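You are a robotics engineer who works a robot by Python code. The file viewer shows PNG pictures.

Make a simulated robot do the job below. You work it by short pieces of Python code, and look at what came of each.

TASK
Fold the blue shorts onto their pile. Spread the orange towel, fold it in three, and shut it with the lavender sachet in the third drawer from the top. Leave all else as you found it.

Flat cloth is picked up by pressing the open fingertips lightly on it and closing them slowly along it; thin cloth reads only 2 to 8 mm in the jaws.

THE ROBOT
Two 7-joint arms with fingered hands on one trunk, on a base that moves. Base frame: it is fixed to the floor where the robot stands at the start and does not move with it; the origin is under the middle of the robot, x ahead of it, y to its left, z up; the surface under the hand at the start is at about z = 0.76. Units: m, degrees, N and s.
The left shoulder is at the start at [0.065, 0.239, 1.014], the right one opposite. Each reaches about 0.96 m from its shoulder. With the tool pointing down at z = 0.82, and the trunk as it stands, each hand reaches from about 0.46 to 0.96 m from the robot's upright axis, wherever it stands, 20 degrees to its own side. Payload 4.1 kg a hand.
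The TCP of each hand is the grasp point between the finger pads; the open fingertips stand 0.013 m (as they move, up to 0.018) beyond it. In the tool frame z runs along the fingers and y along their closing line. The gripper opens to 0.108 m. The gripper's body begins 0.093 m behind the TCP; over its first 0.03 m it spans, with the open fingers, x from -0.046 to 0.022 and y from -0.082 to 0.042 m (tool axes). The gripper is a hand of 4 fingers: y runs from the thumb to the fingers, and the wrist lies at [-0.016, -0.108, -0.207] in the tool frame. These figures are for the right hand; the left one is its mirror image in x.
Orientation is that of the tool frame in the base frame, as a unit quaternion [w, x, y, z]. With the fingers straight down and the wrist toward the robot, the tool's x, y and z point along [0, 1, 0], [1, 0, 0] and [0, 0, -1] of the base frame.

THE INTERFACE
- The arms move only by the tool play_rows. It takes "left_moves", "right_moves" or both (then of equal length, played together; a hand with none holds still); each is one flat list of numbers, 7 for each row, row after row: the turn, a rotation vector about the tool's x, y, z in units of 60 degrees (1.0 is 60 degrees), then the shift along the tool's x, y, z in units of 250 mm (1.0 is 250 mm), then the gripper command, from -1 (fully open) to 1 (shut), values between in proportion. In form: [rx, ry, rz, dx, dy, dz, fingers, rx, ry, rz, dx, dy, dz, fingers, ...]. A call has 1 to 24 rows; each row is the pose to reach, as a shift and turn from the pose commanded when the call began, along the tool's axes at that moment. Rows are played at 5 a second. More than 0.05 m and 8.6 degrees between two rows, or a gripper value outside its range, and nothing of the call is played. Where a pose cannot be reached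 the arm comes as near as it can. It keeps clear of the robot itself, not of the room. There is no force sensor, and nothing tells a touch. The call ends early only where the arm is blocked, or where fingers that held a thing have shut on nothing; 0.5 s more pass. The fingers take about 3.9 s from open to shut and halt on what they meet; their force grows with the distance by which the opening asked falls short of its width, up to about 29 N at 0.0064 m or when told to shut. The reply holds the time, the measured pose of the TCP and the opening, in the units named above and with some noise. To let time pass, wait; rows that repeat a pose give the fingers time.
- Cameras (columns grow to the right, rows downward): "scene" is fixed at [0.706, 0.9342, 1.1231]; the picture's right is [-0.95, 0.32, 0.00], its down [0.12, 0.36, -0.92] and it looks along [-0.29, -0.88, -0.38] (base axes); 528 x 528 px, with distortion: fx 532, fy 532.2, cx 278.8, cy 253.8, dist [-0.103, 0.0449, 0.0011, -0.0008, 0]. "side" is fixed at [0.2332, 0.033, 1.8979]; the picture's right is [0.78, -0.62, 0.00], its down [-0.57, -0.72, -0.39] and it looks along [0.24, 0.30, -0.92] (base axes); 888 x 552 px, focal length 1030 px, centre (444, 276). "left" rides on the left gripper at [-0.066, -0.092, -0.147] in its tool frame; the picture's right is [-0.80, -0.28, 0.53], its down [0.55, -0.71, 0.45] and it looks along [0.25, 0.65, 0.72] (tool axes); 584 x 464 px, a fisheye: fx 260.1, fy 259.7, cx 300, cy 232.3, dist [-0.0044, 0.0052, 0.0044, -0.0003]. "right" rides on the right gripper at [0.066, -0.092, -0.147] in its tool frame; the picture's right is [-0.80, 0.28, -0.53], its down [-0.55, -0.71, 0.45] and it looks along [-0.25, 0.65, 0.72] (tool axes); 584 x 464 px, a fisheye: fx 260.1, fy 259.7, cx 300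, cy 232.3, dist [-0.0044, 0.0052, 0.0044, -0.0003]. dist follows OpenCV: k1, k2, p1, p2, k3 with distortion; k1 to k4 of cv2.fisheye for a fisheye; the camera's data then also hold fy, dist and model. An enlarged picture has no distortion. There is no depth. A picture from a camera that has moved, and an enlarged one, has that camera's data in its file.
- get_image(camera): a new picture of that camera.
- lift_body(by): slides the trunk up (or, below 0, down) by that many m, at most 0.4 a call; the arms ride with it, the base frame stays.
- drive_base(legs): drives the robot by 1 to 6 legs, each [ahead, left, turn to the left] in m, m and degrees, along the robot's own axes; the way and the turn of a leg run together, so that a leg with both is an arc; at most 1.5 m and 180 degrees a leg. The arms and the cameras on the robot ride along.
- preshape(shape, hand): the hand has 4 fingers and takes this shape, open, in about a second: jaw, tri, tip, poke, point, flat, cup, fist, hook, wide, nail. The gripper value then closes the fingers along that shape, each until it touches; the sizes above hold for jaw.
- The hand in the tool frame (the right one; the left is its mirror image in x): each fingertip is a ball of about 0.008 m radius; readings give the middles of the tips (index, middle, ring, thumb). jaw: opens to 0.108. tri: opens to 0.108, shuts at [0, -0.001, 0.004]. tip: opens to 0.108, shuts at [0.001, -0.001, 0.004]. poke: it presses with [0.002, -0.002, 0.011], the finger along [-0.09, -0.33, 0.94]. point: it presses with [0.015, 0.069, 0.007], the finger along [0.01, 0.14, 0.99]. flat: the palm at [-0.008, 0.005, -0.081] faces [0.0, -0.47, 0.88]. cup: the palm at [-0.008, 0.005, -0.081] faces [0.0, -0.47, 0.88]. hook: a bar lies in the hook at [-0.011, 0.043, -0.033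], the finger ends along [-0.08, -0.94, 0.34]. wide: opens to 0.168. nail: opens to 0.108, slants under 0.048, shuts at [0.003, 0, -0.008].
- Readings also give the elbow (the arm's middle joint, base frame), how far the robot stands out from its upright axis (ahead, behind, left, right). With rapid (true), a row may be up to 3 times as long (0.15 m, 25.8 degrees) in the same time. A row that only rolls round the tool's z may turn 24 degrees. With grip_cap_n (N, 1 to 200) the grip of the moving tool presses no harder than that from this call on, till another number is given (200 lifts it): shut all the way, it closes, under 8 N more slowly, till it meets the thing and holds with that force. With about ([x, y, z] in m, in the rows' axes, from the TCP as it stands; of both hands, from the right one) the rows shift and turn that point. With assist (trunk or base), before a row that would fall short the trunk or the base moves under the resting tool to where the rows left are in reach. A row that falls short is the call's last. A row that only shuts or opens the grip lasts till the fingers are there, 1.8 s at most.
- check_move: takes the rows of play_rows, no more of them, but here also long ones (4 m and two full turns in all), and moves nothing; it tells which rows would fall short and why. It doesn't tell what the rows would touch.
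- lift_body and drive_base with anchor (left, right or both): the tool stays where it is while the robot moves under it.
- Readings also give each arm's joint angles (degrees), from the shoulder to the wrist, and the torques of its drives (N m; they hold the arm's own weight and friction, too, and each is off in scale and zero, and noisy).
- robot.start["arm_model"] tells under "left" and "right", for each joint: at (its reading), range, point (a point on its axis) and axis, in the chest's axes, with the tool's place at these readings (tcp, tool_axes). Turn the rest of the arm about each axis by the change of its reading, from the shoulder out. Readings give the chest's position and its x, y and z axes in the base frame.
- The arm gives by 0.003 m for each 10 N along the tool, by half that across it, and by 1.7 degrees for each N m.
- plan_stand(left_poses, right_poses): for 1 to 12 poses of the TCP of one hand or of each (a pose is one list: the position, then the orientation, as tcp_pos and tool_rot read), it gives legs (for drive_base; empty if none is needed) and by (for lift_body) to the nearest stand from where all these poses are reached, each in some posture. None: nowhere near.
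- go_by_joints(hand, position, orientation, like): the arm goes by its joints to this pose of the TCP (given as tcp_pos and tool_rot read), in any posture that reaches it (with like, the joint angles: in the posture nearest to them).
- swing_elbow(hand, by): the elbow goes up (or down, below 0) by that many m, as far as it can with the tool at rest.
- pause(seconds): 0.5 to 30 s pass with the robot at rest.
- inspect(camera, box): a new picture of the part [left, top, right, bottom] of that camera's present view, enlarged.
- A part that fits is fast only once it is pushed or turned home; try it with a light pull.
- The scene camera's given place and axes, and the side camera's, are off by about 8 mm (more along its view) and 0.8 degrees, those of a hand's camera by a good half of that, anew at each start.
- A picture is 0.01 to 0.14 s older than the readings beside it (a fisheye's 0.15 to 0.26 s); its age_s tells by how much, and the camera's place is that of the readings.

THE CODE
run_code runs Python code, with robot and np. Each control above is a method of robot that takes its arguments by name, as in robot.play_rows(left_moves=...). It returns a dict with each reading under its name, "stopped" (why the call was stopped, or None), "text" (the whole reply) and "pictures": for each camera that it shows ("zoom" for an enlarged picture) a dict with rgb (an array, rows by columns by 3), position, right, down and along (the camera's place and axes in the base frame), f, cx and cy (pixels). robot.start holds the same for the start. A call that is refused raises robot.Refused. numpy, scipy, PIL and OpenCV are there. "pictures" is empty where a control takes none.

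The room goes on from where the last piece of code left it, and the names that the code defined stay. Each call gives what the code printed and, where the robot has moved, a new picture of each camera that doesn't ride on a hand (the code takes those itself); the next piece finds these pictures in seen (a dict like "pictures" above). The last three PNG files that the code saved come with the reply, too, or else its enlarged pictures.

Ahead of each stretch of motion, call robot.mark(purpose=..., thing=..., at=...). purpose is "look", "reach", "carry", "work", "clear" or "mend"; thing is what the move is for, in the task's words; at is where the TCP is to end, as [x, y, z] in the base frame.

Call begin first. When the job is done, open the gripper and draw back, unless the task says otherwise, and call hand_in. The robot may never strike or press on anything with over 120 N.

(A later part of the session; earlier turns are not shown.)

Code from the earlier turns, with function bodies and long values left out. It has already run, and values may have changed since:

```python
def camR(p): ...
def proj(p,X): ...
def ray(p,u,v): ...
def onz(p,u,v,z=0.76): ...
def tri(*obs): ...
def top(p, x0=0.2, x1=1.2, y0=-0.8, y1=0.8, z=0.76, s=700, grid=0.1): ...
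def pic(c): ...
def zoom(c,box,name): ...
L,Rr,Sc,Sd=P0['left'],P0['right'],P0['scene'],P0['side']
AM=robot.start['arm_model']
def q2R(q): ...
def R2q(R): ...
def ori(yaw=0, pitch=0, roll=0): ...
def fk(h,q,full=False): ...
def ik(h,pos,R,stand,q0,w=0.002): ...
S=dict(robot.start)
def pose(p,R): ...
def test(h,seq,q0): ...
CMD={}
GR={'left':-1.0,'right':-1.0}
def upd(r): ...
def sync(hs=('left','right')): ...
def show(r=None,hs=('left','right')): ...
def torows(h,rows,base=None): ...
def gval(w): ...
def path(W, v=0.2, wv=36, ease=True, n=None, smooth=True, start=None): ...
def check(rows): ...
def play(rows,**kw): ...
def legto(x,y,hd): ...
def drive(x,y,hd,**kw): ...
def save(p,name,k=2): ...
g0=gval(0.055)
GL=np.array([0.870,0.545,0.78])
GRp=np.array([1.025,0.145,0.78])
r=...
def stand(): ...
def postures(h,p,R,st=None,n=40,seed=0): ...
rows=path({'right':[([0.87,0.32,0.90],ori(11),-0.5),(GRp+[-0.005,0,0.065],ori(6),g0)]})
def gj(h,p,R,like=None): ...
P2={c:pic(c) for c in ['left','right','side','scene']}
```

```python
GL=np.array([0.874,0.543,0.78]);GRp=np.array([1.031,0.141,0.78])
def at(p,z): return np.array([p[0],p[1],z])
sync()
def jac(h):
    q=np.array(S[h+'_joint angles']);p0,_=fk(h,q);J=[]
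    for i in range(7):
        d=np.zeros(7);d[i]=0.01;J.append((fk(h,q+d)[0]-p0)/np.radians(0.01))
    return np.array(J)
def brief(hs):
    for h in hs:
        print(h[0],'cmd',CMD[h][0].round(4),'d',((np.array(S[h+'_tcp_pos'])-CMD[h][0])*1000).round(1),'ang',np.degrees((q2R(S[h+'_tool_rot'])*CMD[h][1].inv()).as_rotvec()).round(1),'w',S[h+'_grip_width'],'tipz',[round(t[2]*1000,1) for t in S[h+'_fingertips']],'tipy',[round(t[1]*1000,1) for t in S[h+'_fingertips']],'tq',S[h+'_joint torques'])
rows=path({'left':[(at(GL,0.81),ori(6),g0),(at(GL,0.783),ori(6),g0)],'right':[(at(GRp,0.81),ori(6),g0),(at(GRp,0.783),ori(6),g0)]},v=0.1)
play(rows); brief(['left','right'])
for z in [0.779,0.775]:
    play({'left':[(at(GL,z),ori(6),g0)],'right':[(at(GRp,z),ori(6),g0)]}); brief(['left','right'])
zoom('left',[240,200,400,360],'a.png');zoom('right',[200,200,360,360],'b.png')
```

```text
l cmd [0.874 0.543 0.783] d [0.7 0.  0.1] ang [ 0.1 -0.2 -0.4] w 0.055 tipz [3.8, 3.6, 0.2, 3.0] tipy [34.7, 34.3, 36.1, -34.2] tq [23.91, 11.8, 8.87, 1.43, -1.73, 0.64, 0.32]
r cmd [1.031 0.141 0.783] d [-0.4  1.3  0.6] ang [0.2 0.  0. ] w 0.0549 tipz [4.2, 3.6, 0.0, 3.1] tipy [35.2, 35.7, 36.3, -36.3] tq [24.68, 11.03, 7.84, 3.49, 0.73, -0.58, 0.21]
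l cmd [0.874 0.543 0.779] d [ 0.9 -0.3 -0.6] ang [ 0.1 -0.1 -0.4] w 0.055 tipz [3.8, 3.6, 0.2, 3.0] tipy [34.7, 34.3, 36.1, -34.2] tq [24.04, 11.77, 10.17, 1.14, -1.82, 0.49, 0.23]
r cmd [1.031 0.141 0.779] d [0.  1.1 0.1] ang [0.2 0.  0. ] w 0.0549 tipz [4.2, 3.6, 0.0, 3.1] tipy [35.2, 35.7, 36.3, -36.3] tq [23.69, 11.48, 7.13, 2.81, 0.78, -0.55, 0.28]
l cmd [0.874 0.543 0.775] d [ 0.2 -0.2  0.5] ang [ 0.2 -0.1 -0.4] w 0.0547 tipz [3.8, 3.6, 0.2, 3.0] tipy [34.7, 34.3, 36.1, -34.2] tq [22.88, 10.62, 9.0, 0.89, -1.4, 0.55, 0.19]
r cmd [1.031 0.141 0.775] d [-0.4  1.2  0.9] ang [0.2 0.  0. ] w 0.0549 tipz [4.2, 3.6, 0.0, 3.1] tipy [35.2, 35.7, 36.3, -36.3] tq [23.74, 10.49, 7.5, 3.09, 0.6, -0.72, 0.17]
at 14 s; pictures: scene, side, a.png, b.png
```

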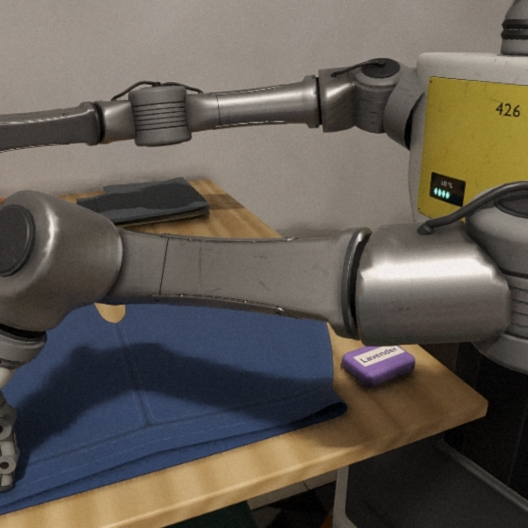

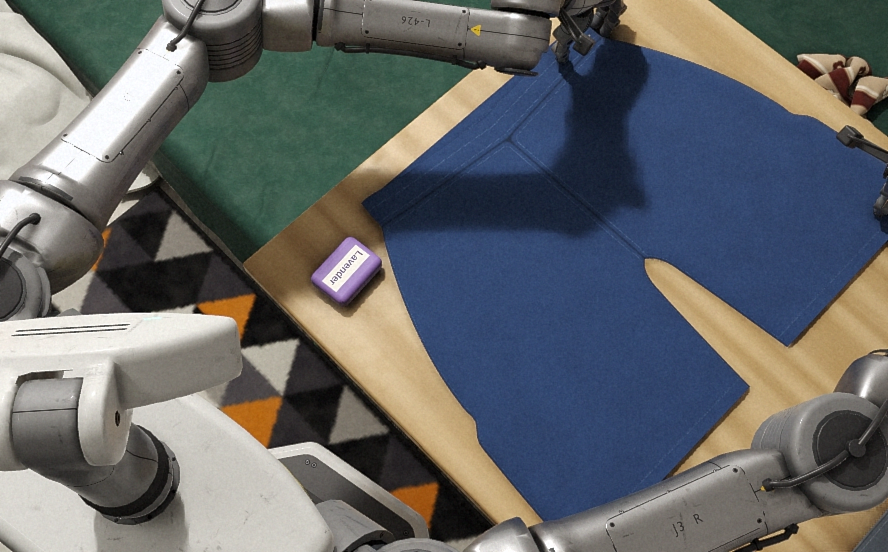

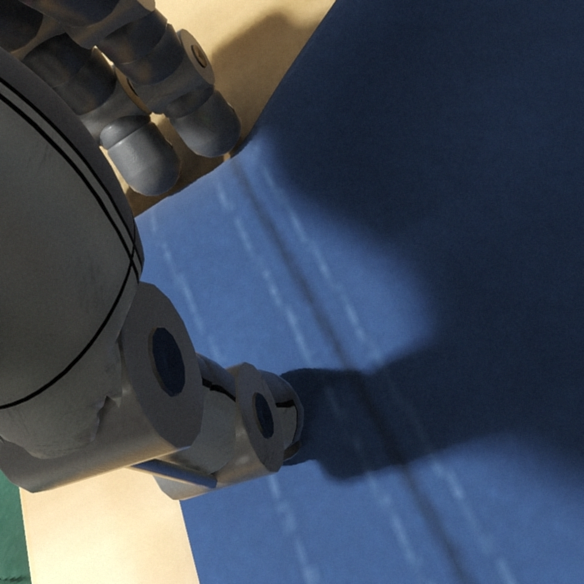

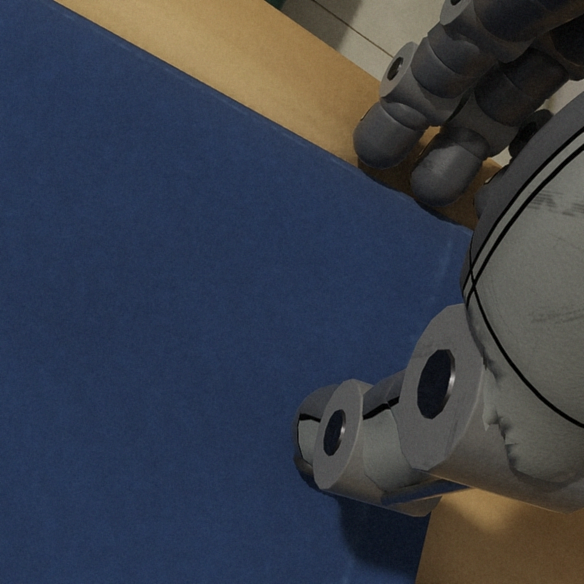

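```python
for z in [0.772]:
    play({'left':[(at(GL,z),ori(6),g0)],'right':[(at(GRp,z),ori(6),g0)]}); brief(['left','right'])
zoom('left',[240,200,400,360],'a.png');zoom('right',[200,200,360,360],'b.png')
```

```text
l cmd [0.874 0.543 0.772] d [ 0.1 -0.2  2.7] ang [ 0.2  0.  -0.4] w 0.0547 tipz [3.8, 3.6, 0.2, 3.0] tipy [34.7, 34.3, 36.1, -34.2] tq [21.27, 11.24, 7.72, 1.28, -0.82, 0.17, 0.25]
r cmd [1.031 0.141 0.772] d [0.  1.4 1.9] ang [0.1 0.1 0.1] w 0.0552 tipz [4.2, 3.6, 0.0, 3.1] tipy [35.2, 35.7, 36.3, -36.3] tq [22.69, 10.48, 6.98, 2.58, 0.66, -0.35, 0.1]
at 15 s; pictures: scene, side, a.png, b.png
```

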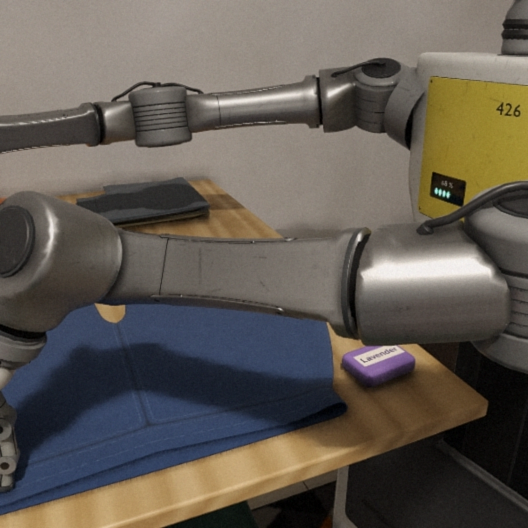

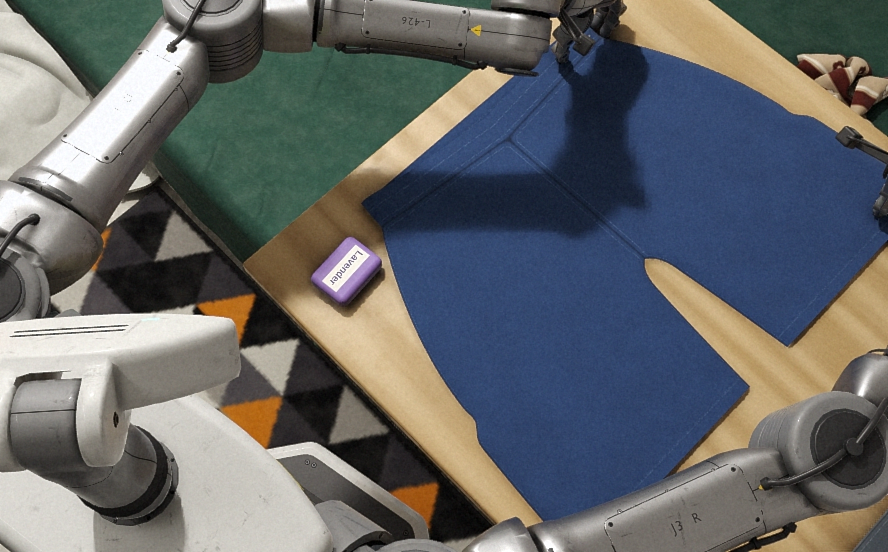

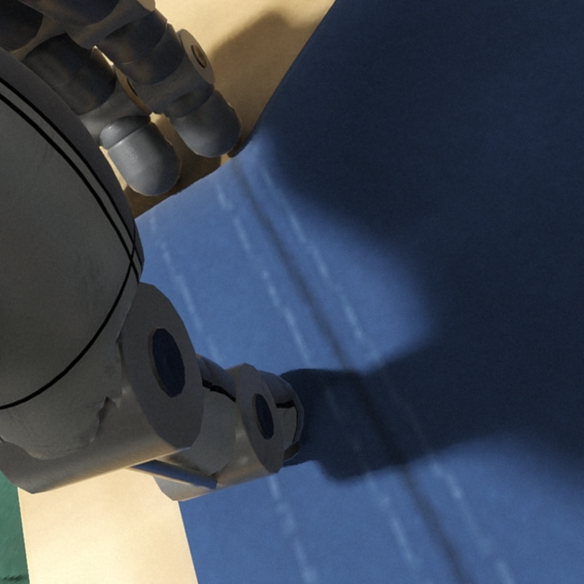

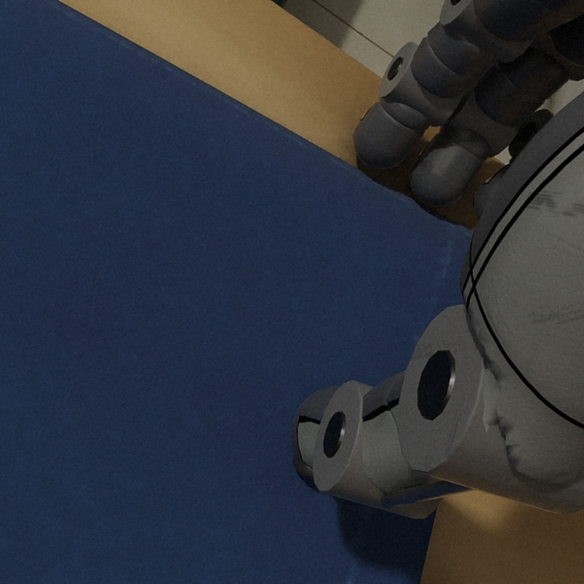

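```python
robot.mark(purpose='work',thing='blue shorts: pinch the far edge',at=[1.031,0.141,0.773])
def closerows(W,n=12,g1=1.0):
    return {h:[(np.array(W[h] if W[h] is not None else CMD[h][0]),CMD[h][1],GR[h]+(g1-GR[h])*min(1,(i+1)/n)) for i in range(n+2)] for h in W}
play(closerows({'left':at(GL,0.773),'right':at(GRp,0.7725)})); brief(['left','right'])
zoom('left',[240,200,400,360],'a.png');zoom('right',[200,200,360,360],'b.png')
```

```text
l cmd [0.874 0.543 0.773] d [ 0.3 -0.5  1.5] ang [ 0.1 -0.2 -0.4] w 0.0077 tipz [4.6, 3.6, 0.5, -1.4] tipy [13.9, 10.4, 6.5, -0.9] tq [22.08, 11.04, 7.78, 0.98, -1.35, 0.27, 0.3]
r cmd [1.031  0.141  0.7725] d [-0.4  1.3  1.3] ang [0.2 0.  0. ] w 0.0039 tipz [3.0, 2.7, 1.7, -1.5] tipy [9.4, 8.7, 6.1, -0.1] tq [23.56, 10.64, 7.75, 3.24, 0.74, -0.52, 0.25]
at 20 s; pictures: scene, side, a.png, b.png
```

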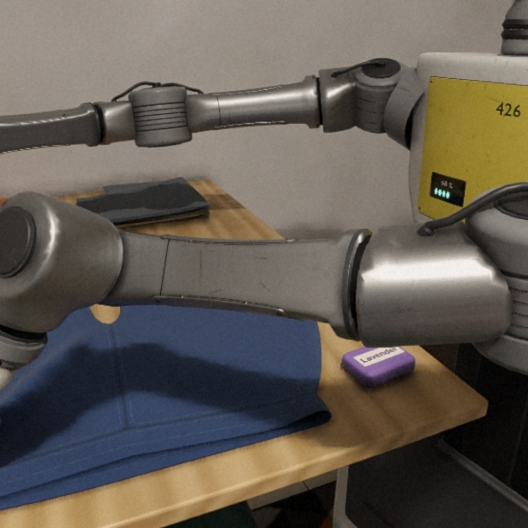

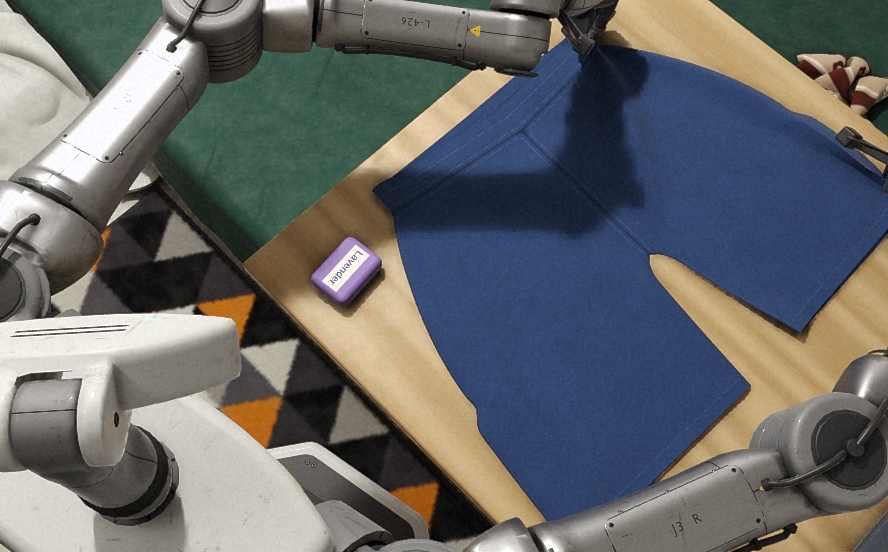

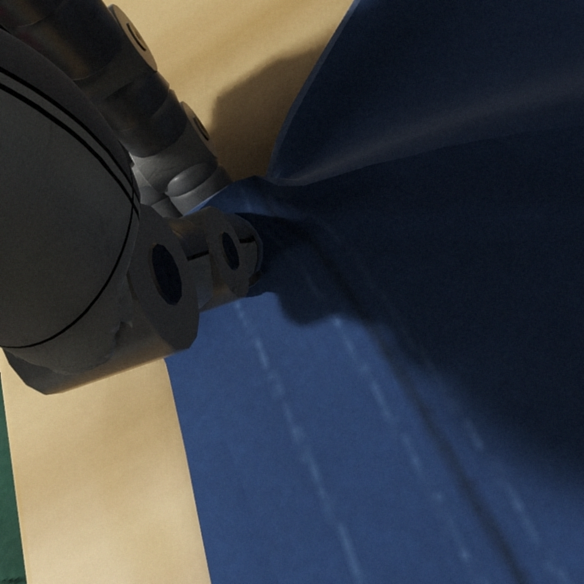

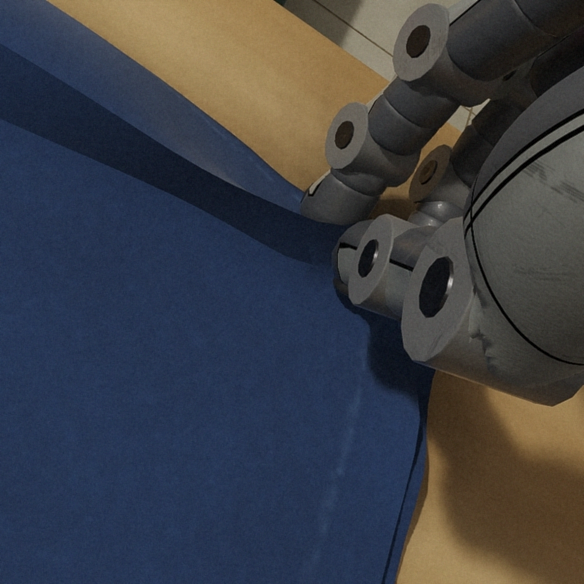

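```python
P3={c:pic(c) for c in ['left','right','side','scene']}
top(P3['side'],x0=0.33,x1=1.12,y0=-0.02,y1=0.66,z=0.767,s=1300,grid=0.05).save('a.png')
save(P3['left'],'b.png');save(P3['right'],'c.png')
```

```text
at 20 s; pictures: a.png, b.png, c.png
```

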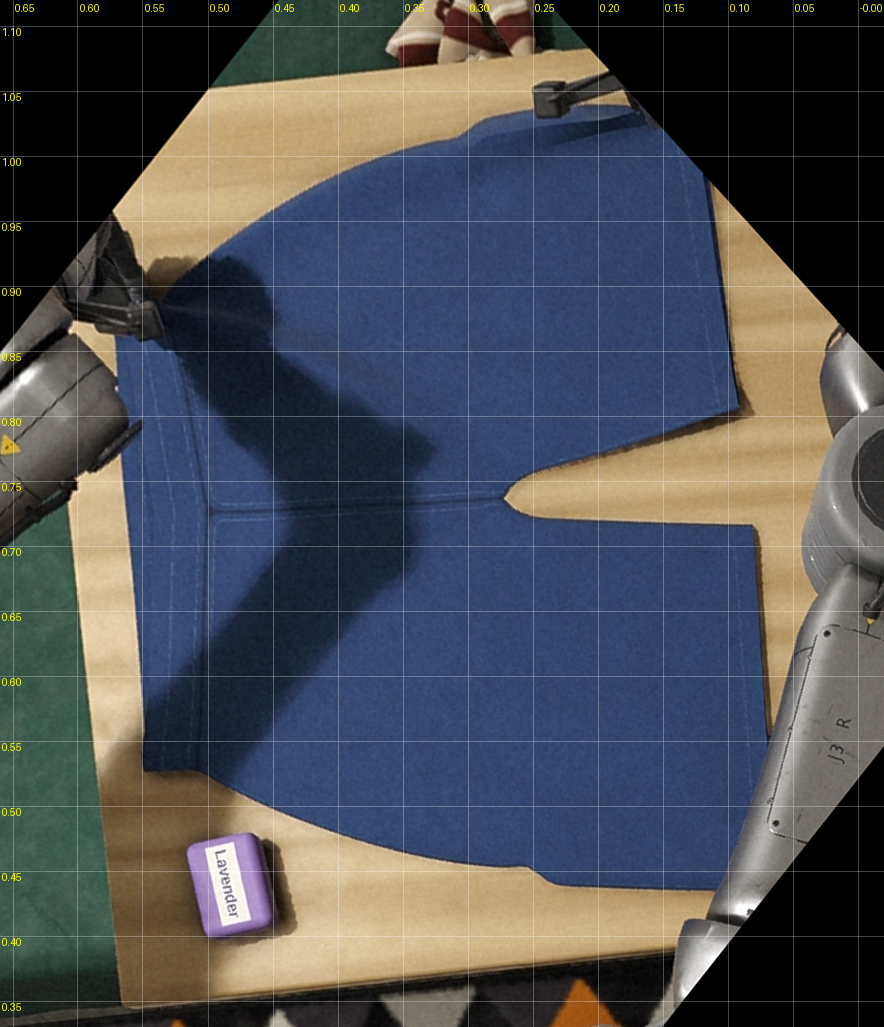

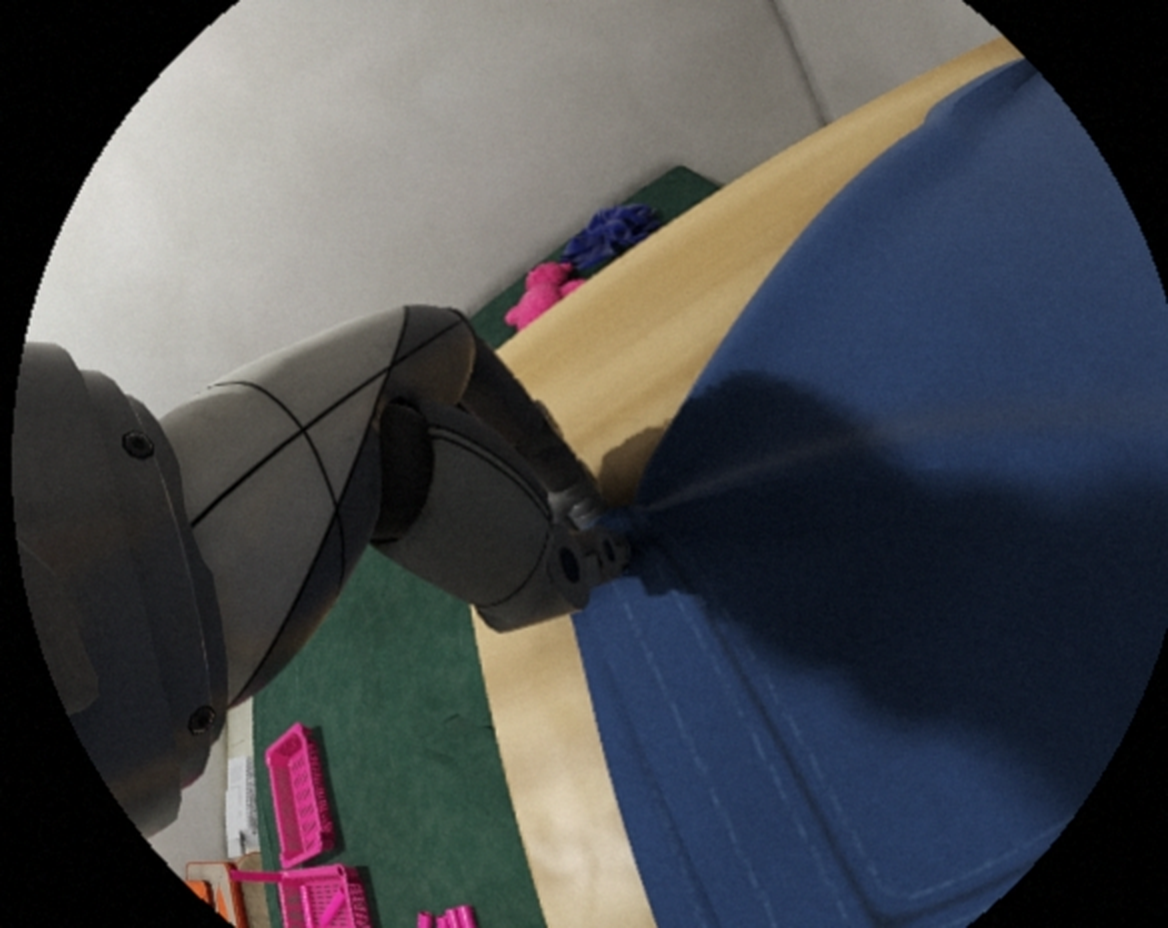

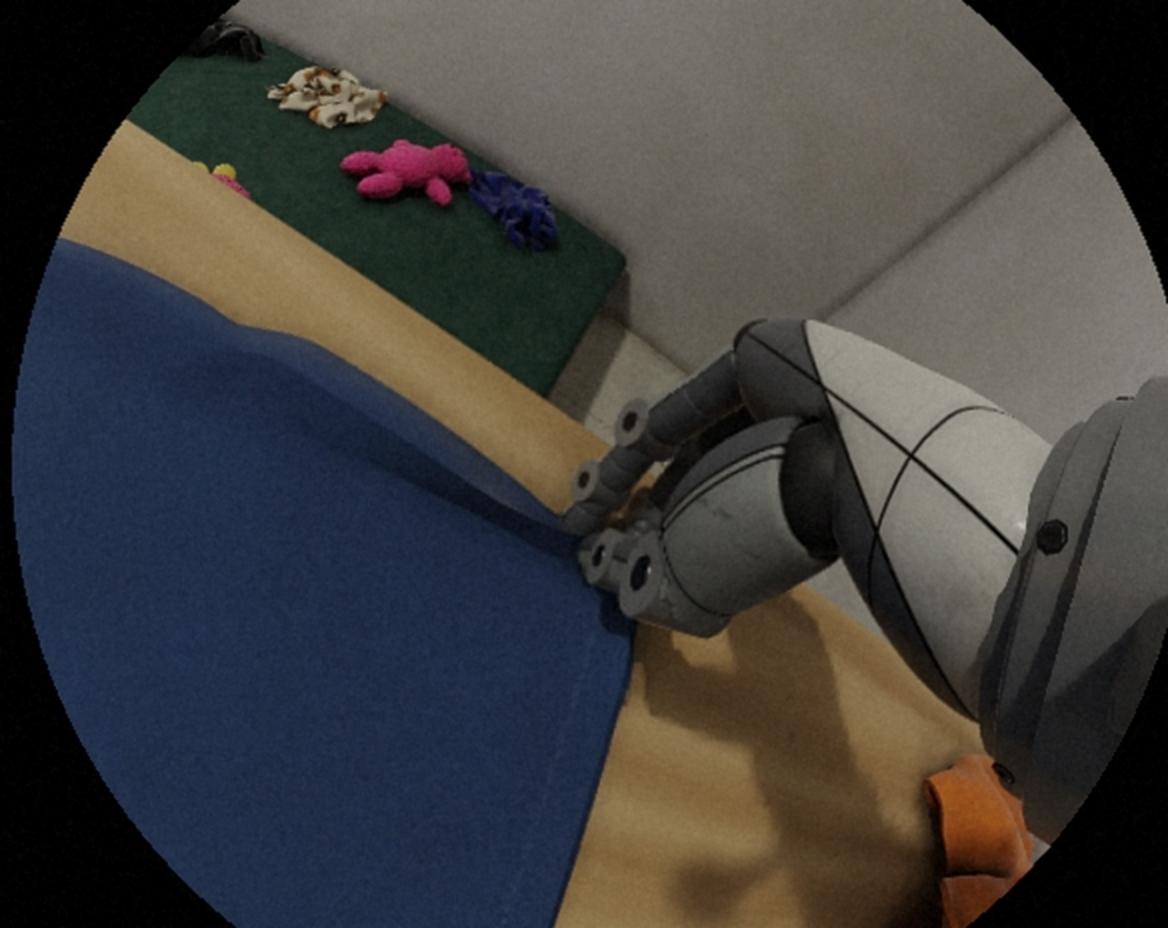

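```python
for B in [(-0.03,0.27,12,1.215),(-0.03,0.27,5,1.165),(-0.05,0.27,5,1.115)]:
    print(B)
    test('right',[([0.80,0.125,1.0],ori(5),(0.096,0.288,17,1.018)),([0.80,0.125,1.0],ori(5),B),([0.62,0.10,0.94],ori(4,10),B),([0.485,0.087,0.79],ori(3,20),B)],S['right_joint angles'])
    test('left',[([0.76,0.54,0.9],ori(5),B),([0.58,0.53,0.79],ori(3,20),B),([0.63,0.53,0.78],ori(-87,0),B)],S['left_joint angles'])
robot.mark(purpose='work',thing='blue shorts: fold leg onto leg',at=[0.485,0.087,0.79])
rows=path({'left':[([0.858,0.542,0.815],ori(6),1),([0.815,0.54,0.868],ori(5),1),([0.765,0.538,0.90],ori(5),1)],
           'right':[([1.0,0.139,0.84],ori(6),1),([0.915,0.133,0.94],ori(5),1),([0.815,0.125,1.0],ori(5),1)]},v=0.13)
c=check(rows)
if 'short' not in c['text']:
    play(rows); brief(['left','right'])
    P4={c:pic(c) for c in ['left','right']};save(P4['left'],'a.png');save(P4['right'],'b.png')
```

```text
(-0.03, 0.27, 12, 1.215)
right [0.8  0.12 1.  ] (0.096, 0.288, 17, 1.018) q [  79.   83.  -52.   97. -102.   83. -135.] err 0.0 0.0 elb [ 0.52 -0.17  1.12]
right [0.8  0.12 1.  ] (-0.03, 0.27, 12, 1.215) q [  70.   58.  -59.   70. -115.   63. -143.] err 0.0 0.0 elb [ 0.45 -0.12  1.21]
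right [0.62 0.1  0.94] (-0.03, 0.27, 12, 1.215) q [  52.   75.  -54.  119. -140.   68. -108.] err 0.0 0.0 elb [ 0.36 -0.23  1.19]
right [0.48 0.09 0.79] (-0.03, 0.27, 12, 1.215) q [ -18.   19.    7.  129. -162.   55. -170.] err 0.007 5.4 elb [ 0.02 -0.09  0.86]
left [0.76 0.54 0.9 ] (-0.03, 0.27, 12, 1.215) q [ 73.  33. -78.  71.  51. -54.  59.] err 0.0 0.0 elb [0.34 0.69 1.15]
left [0.58 0.53 0.79] (-0.03, 0.27, 12, 1.215) q [ 37.  43. -71. 104. -10. -57.  85.] err 0.0 0.0 elb [0.17 0.78 0.99]
left [0.63 0.53 0.78] (-0.03, 0.27, 12, 1.215) q [  73.   32. -110.   41.  -20.   57.   73.] err 0.0 0.0 elb [0.34 0.69 1.13]
(-0.03, 0.27, 5, 1.165)
right [0.8  0.12 1.  ] (0.096, 0.288, 17, 1.018) q [  79.   83.  -52.   97. -102.   83. -135.] err 0.0 0.0 elb [ 0.52 -0.17  1.12]
right [0.8  0.12 1.  ] (-0.03, 0.27, 5, 1.165) q [  79.   48.  -59.   62. -114.   66. -149.] err 0.0 0.0 elb [ 0.44 -0.11  1.18]
right [0.62 0.1  0.94] (-0.03, 0.27, 5, 1.165) q [  61.   67.  -55.  115. -135.   72. -114.] err 0.0 0.0 elb [ 0.35 -0.23  1.15]
right [0.48 0.09 0.79] (-0.03, 0.27, 5, 1.165) q [  -8.   20.    3.  132. -162.   67. -170.] err 0.007 5.3 elb [ 0.05 -0.1   0.8 ]
left [0.76 0.54 0.9 ] (-0.03, 0.27, 5, 1.165) q [ 72.  47. -75.  83.  52. -59.  62.] err 0.0 0.0 elb [0.36 0.72 1.13]
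left [0.58 0.53 0.79] (-0.03, 0.27, 5, 1.165) q [ 37.  55. -70. 116.  -7. -63.  90.] err 0.0 0.0 elb [0.21 0.81 0.99]
left [0.63 0.53 0.78] (-0.03, 0.27, 5, 1.165) q [ 46.  36. -31.  77.  85. -83. -61.] err 0.0 0.0 elb [0.3  0.71 0.97]
(-0.05, 0.27, 5, 1.115)
right [0.8  0.12 1.  ] (0.096, 0.288, 17, 1.018) q [  79.   83.  -52.   97. -102.   83. -135.] err 0.0 0.0 elb [ 0.52 -0.17  1.12]
right [0.8  0.12 1.  ] (-0.05, 0.27, 5, 1.115) q [  83.   46.  -58.   54. -111.   69. -155.] err 0.0 0.0 elb [ 0.42 -0.09  1.16]
right [0.62 0.1  0.94] (-0.05, 0.27, 5, 1.115) q [  67.   67.  -54.  110. -128.   72. -119.] err 0.0 0.0 elb [ 0.34 -0.23  1.12]
right [0.48 0.09 0.79] (-0.05, 0.27, 5, 1.115) q [  25.   61.  -34.  136. -162.   78. -114.] err 0.004 3.2 elb [ 0.22 -0.27  0.95]
left [0.76 0.54 0.9 ] (-0.05, 0.27, 5, 1.115) q [ 77.  46. -74.  79.  58. -61.  58.] err 0.0 0.0 elb [0.35 0.71 1.11]
left [0.58 0.53 0.79] (-0.05, 0.27, 5, 1.115) q [ 42.  57. -68. 118.   1. -65.  86.] err 0.0 0.0 elb [0.21 0.81 0.97]
left [0.63 0.53 0.78] (-0.05, 0.27, 5, 1.115) q [ 51.  36. -30.  75.  86. -87. -59.] err 0.0 0.0 elb [0.3  0.7  0.95]
15 rows: every row is in reach
left fingertips at the last pose, as now bent (base frame): [[0.779, 0.537, 0.896], [0.774, 0.548, 0.897], [0.77, 0.565, 0.9], [0.764, 0.534, 0.901]]
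right fingertips at the last pose, as now bent (base frame): [[0.822, 0.141, 0.997], [0.824, 0.117, 0.997], [0.823, 0.1, 0.999], [0.814, 0.13, 1.001]]
l cmd [0.765 0.538 0.9  ] d [ 0.1 -1.  -0.7] ang [ 0.3 -0.2  0.1] w 0.006 tipz [5.2, 3.6, -0.1, 0.0] tipy [13.8, 10.4, 5.8, -0.4] tq [21.71, 12.62, 11.19, 0.51, -1.93, 0.25, 0.29]
r cmd [0.815 0.125 1.   ] d [-0.2  1.5 -0.3] ang [-0.1 -0.1 -0.1] w 0.0006 tipz [5.3, 2.2, 1.5, -0.6] tipy [12.6, 6.3, 3.5, 1.8] tq [16.96, 7.27, 9.86, -0.79, 0.28, -0.4, 0.17]
at 24 s; pictures: scene, side, a.png, b.png
```

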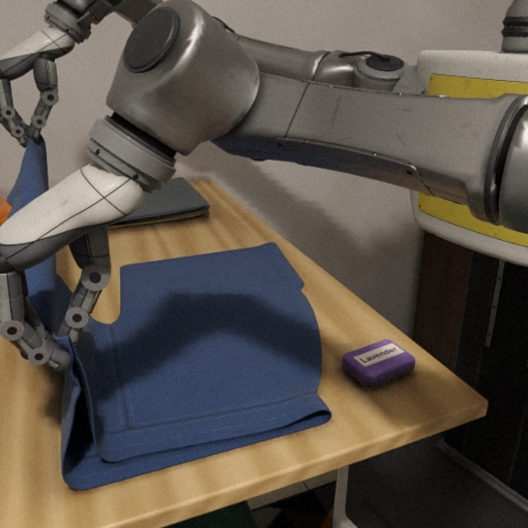

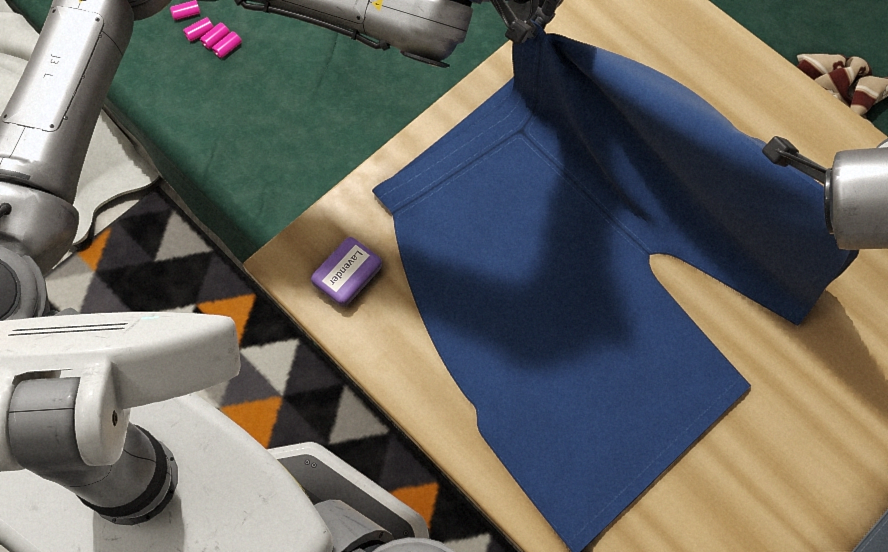

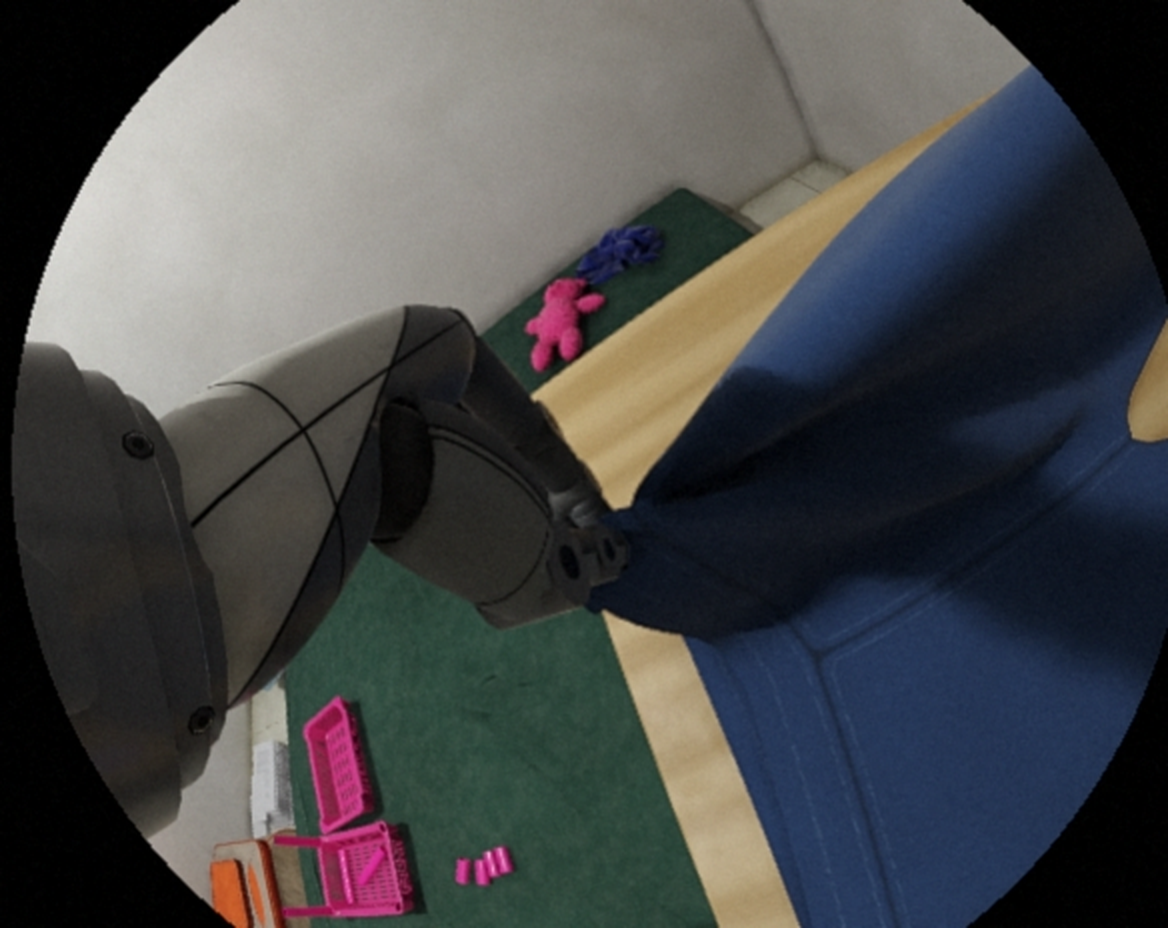

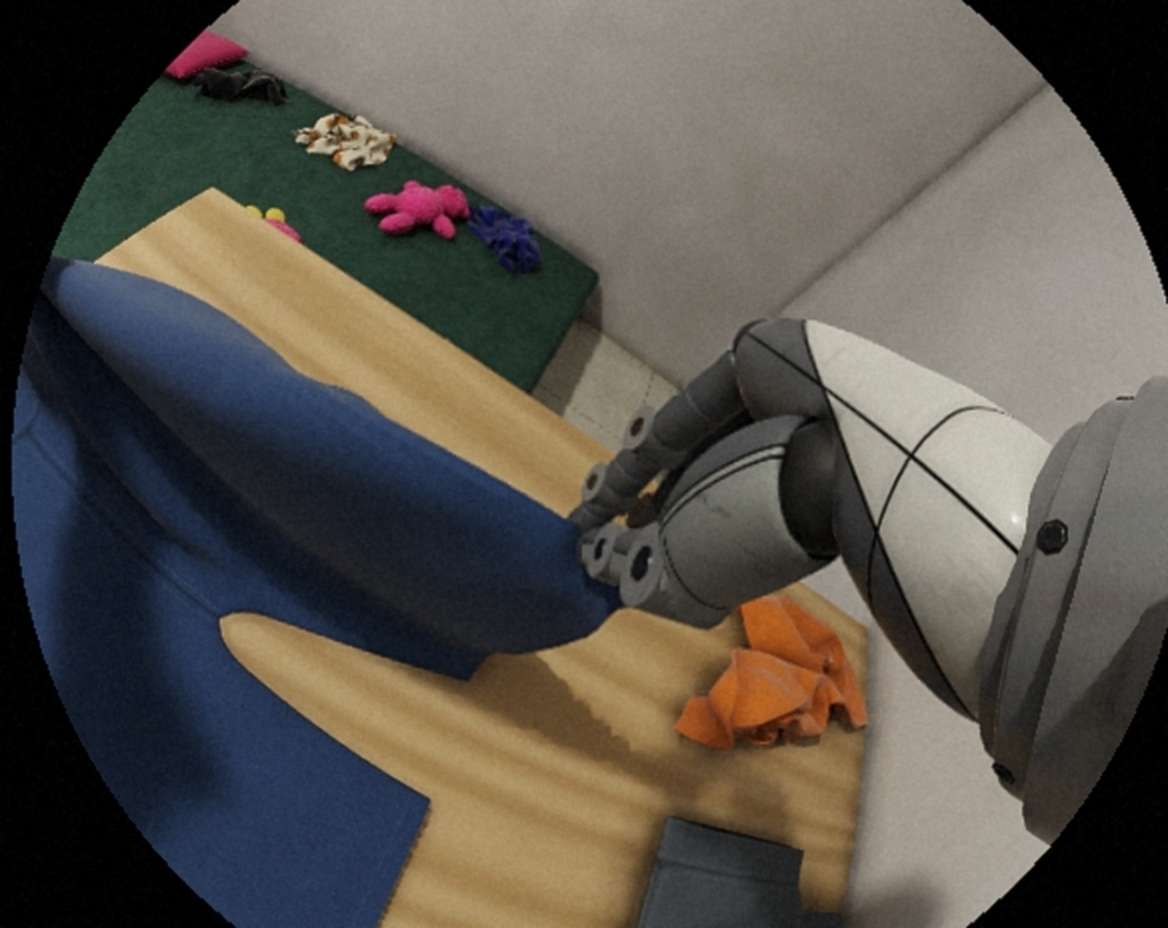

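```python
for B in [(-0.11,0.25,3,1.018),(-0.09,0.25,0,1.018),(-0.13,0.25,5,1.018)]:
    print(B)
    for yaw,pt in [(3,0),(15,12)]:
        test('right',[([0.68,0.11,1.02],ori(5),B),([0.56,0.095,0.93],ori(yaw/2,pt/2),B),([0.455,0.08,0.795],ori(yaw,pt),B)],S['right_joint angles'])
    test('left',[([0.68,0.535,0.9],ori(5),B),([0.57,0.53,0.79],ori(3,15),B)],S['left_joint angles'])
zoom('right',[240,220,340,320],'a.png');zoom('scene',[0,90,110,200],'b.png');zoom('scene',[0,300,200,500],'c.png')
```

```text
(-0.11, 0.25, 3, 1.018)
right [0.68 0.11 1.02] (-0.11, 0.25, 3, 1.018) q [  92.   49.  -56.   62. -108.   80. -151.] err 0.0 0.0 elb [ 0.34 -0.13  1.12]
right [0.56 0.1  0.93] (-0.11, 0.25, 3, 1.018) q [  82.   62.  -57.   98. -112.   82. -126.] err 0.0 0.0 elb [ 0.3  -0.21  1.08]
right [0.46 0.08 0.8 ] (-0.11, 0.25, 3, 1.018) q [  67.   68.  -60.  122. -124.   78. -109.] err 0.0 0.0 elb [ 0.26 -0.26  1.03]
right [0.68 0.11 1.02] (-0.11, 0.25, 3, 1.018) q [  92.   49.  -56.   62. -108.   80. -151.] err 0.0 0.0 elb [ 0.34 -0.13  1.12]
right [0.56 0.1  0.93] (-0.11, 0.25, 3, 1.018) q [  79.   65.  -55.  102. -115.   76. -129.] err 0.0 0.0 elb [ 0.28 -0.23  1.08]
right [0.46 0.08 0.8 ] (-0.11, 0.25, 3, 1.018) q [  60.   73.  -56.  129. -135.   65. -115.] err 0.0 0.0 elb [ 0.22 -0.29  1.02]
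left [0.68 0.54 0.9 ] (-0.11, 0.25, 3, 1.018) q [ 81.  55. -68.  87.  63. -70.  55.] err 0.0 0.0 elb [0.28 0.71 1.06]
left [0.57 0.53 0.79] (-0.11, 0.25, 3, 1.018) q [ 55.  64. -65. 118.  25. -66.  79.] err 0.0 0.0 elb [0.19 0.8  0.96]
(-0.09, 0.25, 0, 1.018)
right [0.68 0.11 1.02] (-0.09, 0.25, 0, 1.018) q [  93.   47.  -57.   64. -108.   81. -149.] err 0.0 0.0 elb [ 0.35 -0.13  1.12]
right [0.56 0.1  0.93] (-0.09, 0.25, 0, 1.018) q [  83.   59.  -57.   99. -112.   83. -124.] err 0.0 0.0 elb [ 0.31 -0.22  1.08]
right [0.46 0.08 0.8 ] (-0.09, 0.25, 0, 1.018) q [  69.   65.  -60.  123. -124.   80. -108.] err 0.0 0.0 elb [ 0.27 -0.26  1.02]
right [0.68 0.11 1.02] (-0.09, 0.25, 0, 1.018) q [  93.   47.  -57.   64. -108.   81. -149.] err 0.0 0.0 elb [ 0.35 -0.13  1.12]
right [0.56 0.1  0.93] (-0.09, 0.25, 0, 1.018) q [  80.   62.  -55.  104. -115.   77. -127.] err 0.0 0.0 elb [ 0.29 -0.23  1.08]
right [0.46 0.08 0.8 ] (-0.09, 0.25, 0, 1.018) q [  61.   70.  -56.  130. -135.   68. -114.] err 0.0 0.0 elb [ 0.23 -0.3   1.01]
left [0.68 0.54 0.9 ] (-0.09, 0.25, 0, 1.018) q [ 78.  62. -68.  95.  63. -71.  59.] err 0.0 0.0 elb [0.29 0.73 1.06]
left [0.57 0.53 0.79] (-0.09, 0.25, 0, 1.018) q [ 52.  71. -65. 124.  23. -66.  83.] err 0.0 0.0 elb [0.2  0.81 0.97]
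(-0.13, 0.25, 5, 1.018)
right [0.68 0.11 1.02] (-0.13, 0.25, 5, 1.018) q [  92.   50.  -56.   59. -108.   80. -153.] err 0.0 0.0 elb [ 0.33 -0.12  1.12]
right [0.56 0.1  0.93] (-0.13, 0.25, 5, 1.018) q [  81.   64.  -57.   95. -112.   81. -128.] err 0.0 0.0 elb [ 0.29 -0.21  1.08]
right [0.46 0.08 0.8 ] (-0.13, 0.25, 5, 1.018) q [  66.   70.  -59.  119. -123.   77. -111.] err 0.0 0.0 elb [ 0.25 -0.26  1.03]
right [0.68 0.11 1.02] (-0.13, 0.25, 5, 1.018) q [  92.   50.  -56.   59. -108.   80. -153.] err 0.0 0.0 elb [ 0.33 -0.12  1.12]
right [0.56 0.1  0.93] (-0.13, 0.25, 5, 1.018) q [  78.   66.  -55.  100. -114.   75. -131.] err 0.0 0.0 elb [ 0.27 -0.22  1.08]
right [0.46 0.08 0.8 ] (-0.13, 0.25, 5, 1.018) q [  59.   75.  -55.  127. -134.   63. -116.] err 0.0 0.0 elb [ 0.21 -0.29  1.02]
left [0.68 0.54 0.9 ] (-0.13, 0.25, 5, 1.018) q [ 83.  48. -69.  78.  64. -69.  51.] err 0.0 0.0 elb [0.27 0.69 1.06]
left [0.57 0.53 0.79] (-0.13, 0.25, 5, 1.018) q [ 57.  59. -64. 113.  26. -65.  75.] err 0.0 0.0 elb [0.18 0.78 0.95]
at 25 s; pictures: a.png, b.png, c.png
```

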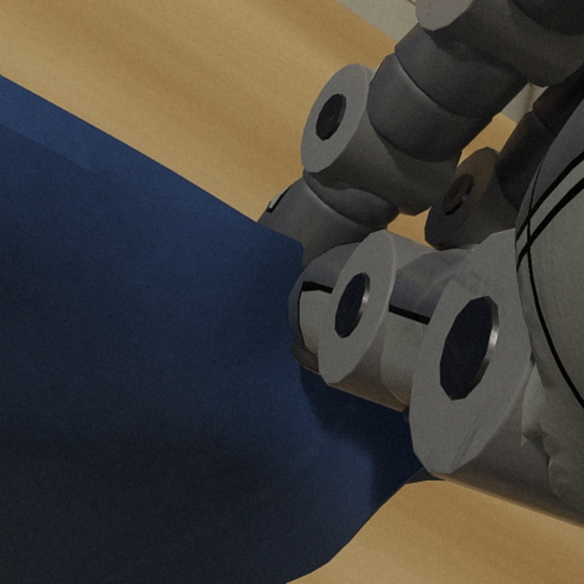

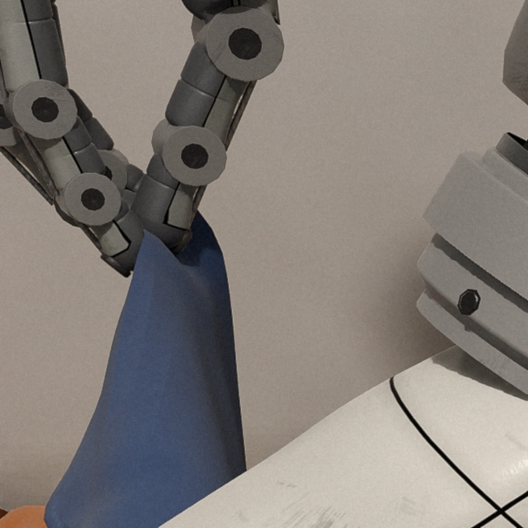

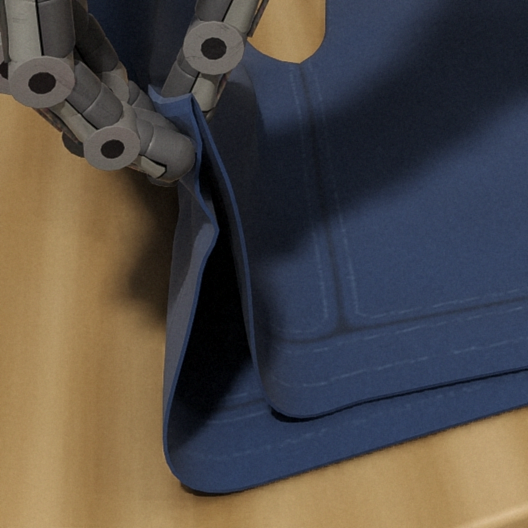

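```python
rows=path({'left':[([0.725,0.533,0.925],ori(5),1),([0.69,0.529,0.92],ori(4,3),1)],
           'right':[([0.75,0.122,1.045],ori(5),1),([0.695,0.115,1.035],ori(4,3),1)]},v=0.12)
play(rows); brief(['left','right'])
r=drive(-0.10,0.25,2,anchor='both'); show()
P4={c:pic(c) for c in ['left','right']};save(P4['right'],'b.png')
```

```text
l cmd [0.69  0.529 0.92 ] d [-0.4 -0.1 -1. ] ang [ 0.2 -0.2 -0. ] w 0.0062 tipz [5.2, 3.6, -0.1, 0.0] tipy [13.8, 10.4, 5.8, -0.4] tq [19.16, 11.44, 10.24, 0.15, -1.95, 0.04, 0.25]
r cmd [0.695 0.115 1.035] d [-1.1  1.5  0. ] ang [ 0.1  0.1 -0. ] w 0.0006 tipz [5.3, 2.2, 1.5, -0.6] tipy [12.6, 6.3, 3.5, 1.8] tq [11.99, 5.12, 9.08, -2.8, -0.01, -0.28, 0.12]
t 32.8 stopped None base [-0.1019, 0.2536, 1.8] chest [-0.0961, 0.2536, 1.0187]
  left [0.6905 0.53   0.919 ] cmd [0.6905 0.53   0.919 ] dang 0.0 w 0.0062 q [81.0, 57.6, -68.0, 91.3, 60.9, -69.3, 57.9] elb [0.283, 0.726, 1.063]
    tips [[-0.0022, 0.0138, 0.0052], [0.0101, 0.0104, 0.0036], [0.0263, 0.0058, -0.0001], [-0.0031, -0.0004, 0.0]] tq [22.06, 13.22, 10.95, 0.24, -1.95, 0.41, 0.35]
  right [0.6951 0.1183 1.0355] cmd [0.6951 0.1183 1.0355] dang 0.0 w 0.0006 q [92.9, 47.8, -54.7, 62.6, -111.2, 80.1, -149.0] elb [0.344, -0.12, 1.121]
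    tips [[0.0096, 0.0126, 0.0053], [-0.0112, 0.0063, 0.0022], [-0.0272, 0.0035, 0.0015], [0.0035, 0.0018, -0.0006]] tq [24.21, 7.52, 8.88, 1.2, 0.27, -0.51, 0.27]
at 33 s; pictures: scene, side, b.png
```

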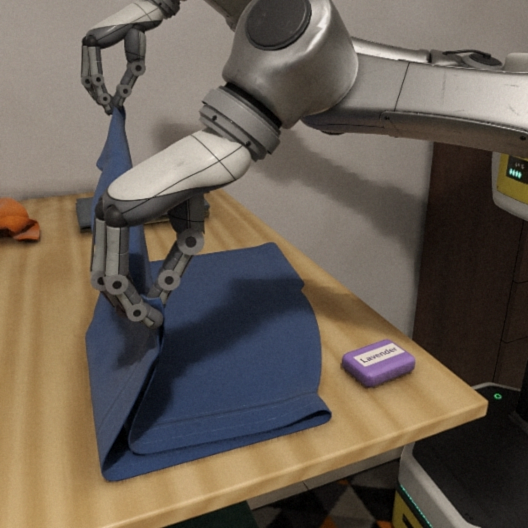

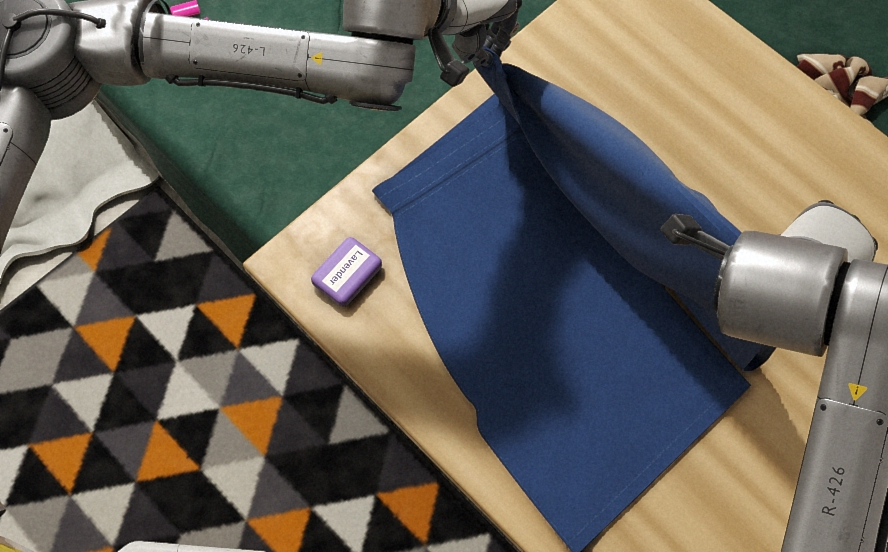

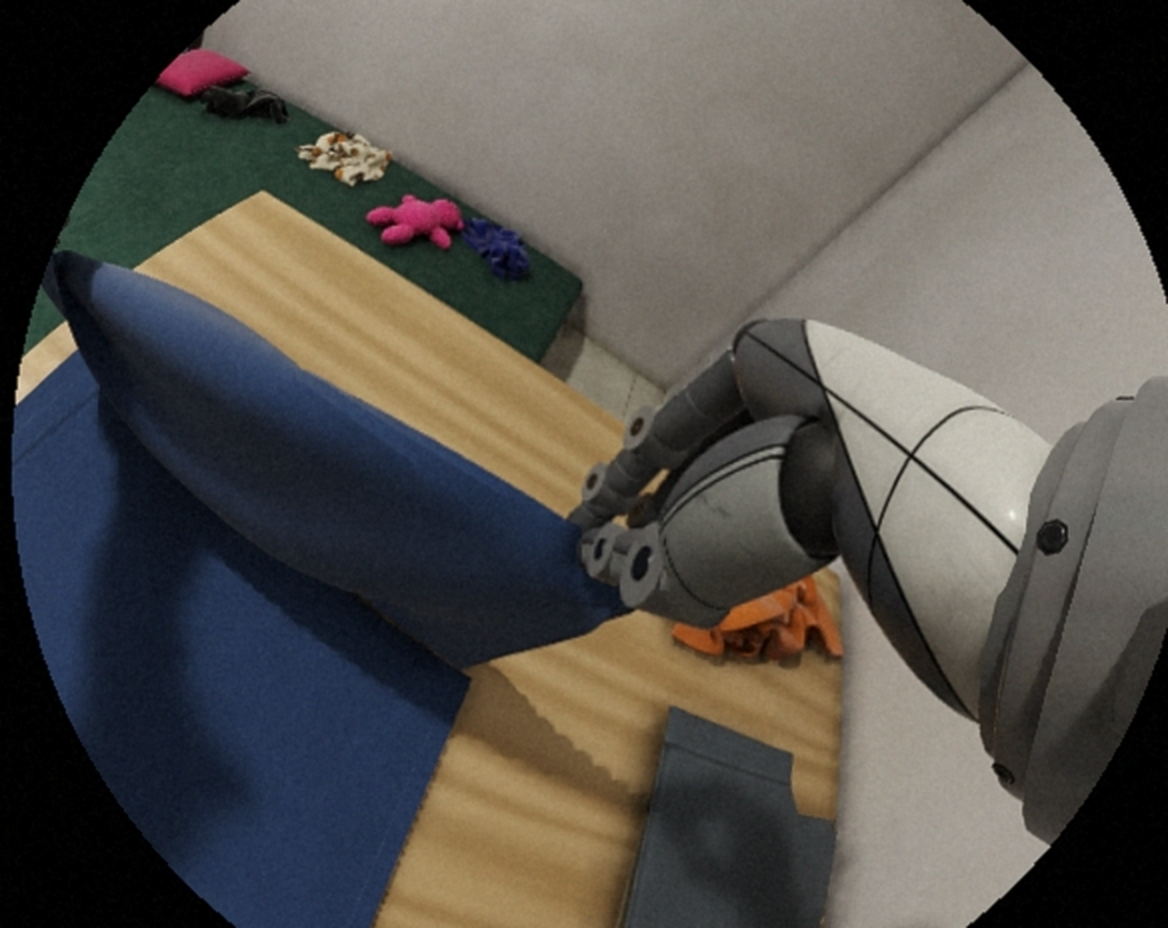

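```python
rows=path({'left':[([0.635,0.523,0.895],ori(3,10),1),([0.59,0.517,0.85],ori(3,18),1),([0.565,0.513,0.81],ori(3,22),1)],
           'right':[([0.60,0.104,0.98],ori(4,9),1),([0.515,0.094,0.885],ori(6,16),1),([0.472,0.088,0.815],ori(8,20),1)]},v=0.12)
c=check(rows)
if 'short' not in c['text']:
    play(rows); brief(['left','right'])
    P4={c:pic(c) for c in ['left','right','side']};save(P4['left'],'a.png');save(P4['right'],'b.png')
    top(P4['side'],x0=0.33,x1=0.9,y0=-0.02,y1=0.66,z=0.77,s=1300,grid=0.05).save('c.png')
```

```text
16 rows: every row is in reach
left fingertips at the last pose, as now bent (base frame): [[0.58, 0.51, 0.811], [0.575, 0.522, 0.811], [0.569, 0.539, 0.812], [0.564, 0.508, 0.81]]
right fingertips at the last pose, as now bent (base frame): [[0.483, 0.098, 0.813], [0.479, 0.077, 0.814], [0.478, 0.06, 0.814], [0.473, 0.09, 0.816]]
l cmd [0.565 0.513 0.81 ] d [ 0.4 -1.6  0.9] ang [0.  0.3 0.3] w 0.0062 tipz [5.2, 3.6, -0.1, -1.2] tipy [13.8, 10.4, 5.8, -0.8] tq [16.16, 14.81, 9.85, 1.94, -1.99, -0.29, 0.3]
r cmd [0.472 0.088 0.815] d [-0.3 -1.  -0.5] ang [ 0.2  0.4 -0.1] w 0.0006 tipz [5.3, 2.2, 1.5, 0.1] tipy [12.7, 6.3, 3.5, 2.5] tq [14.75, 9.03, 9.16, 1.4, -0.44, 0.12, 0.13]
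at 37 s; pictures: scene, side, a.png, b.png, c.png
```

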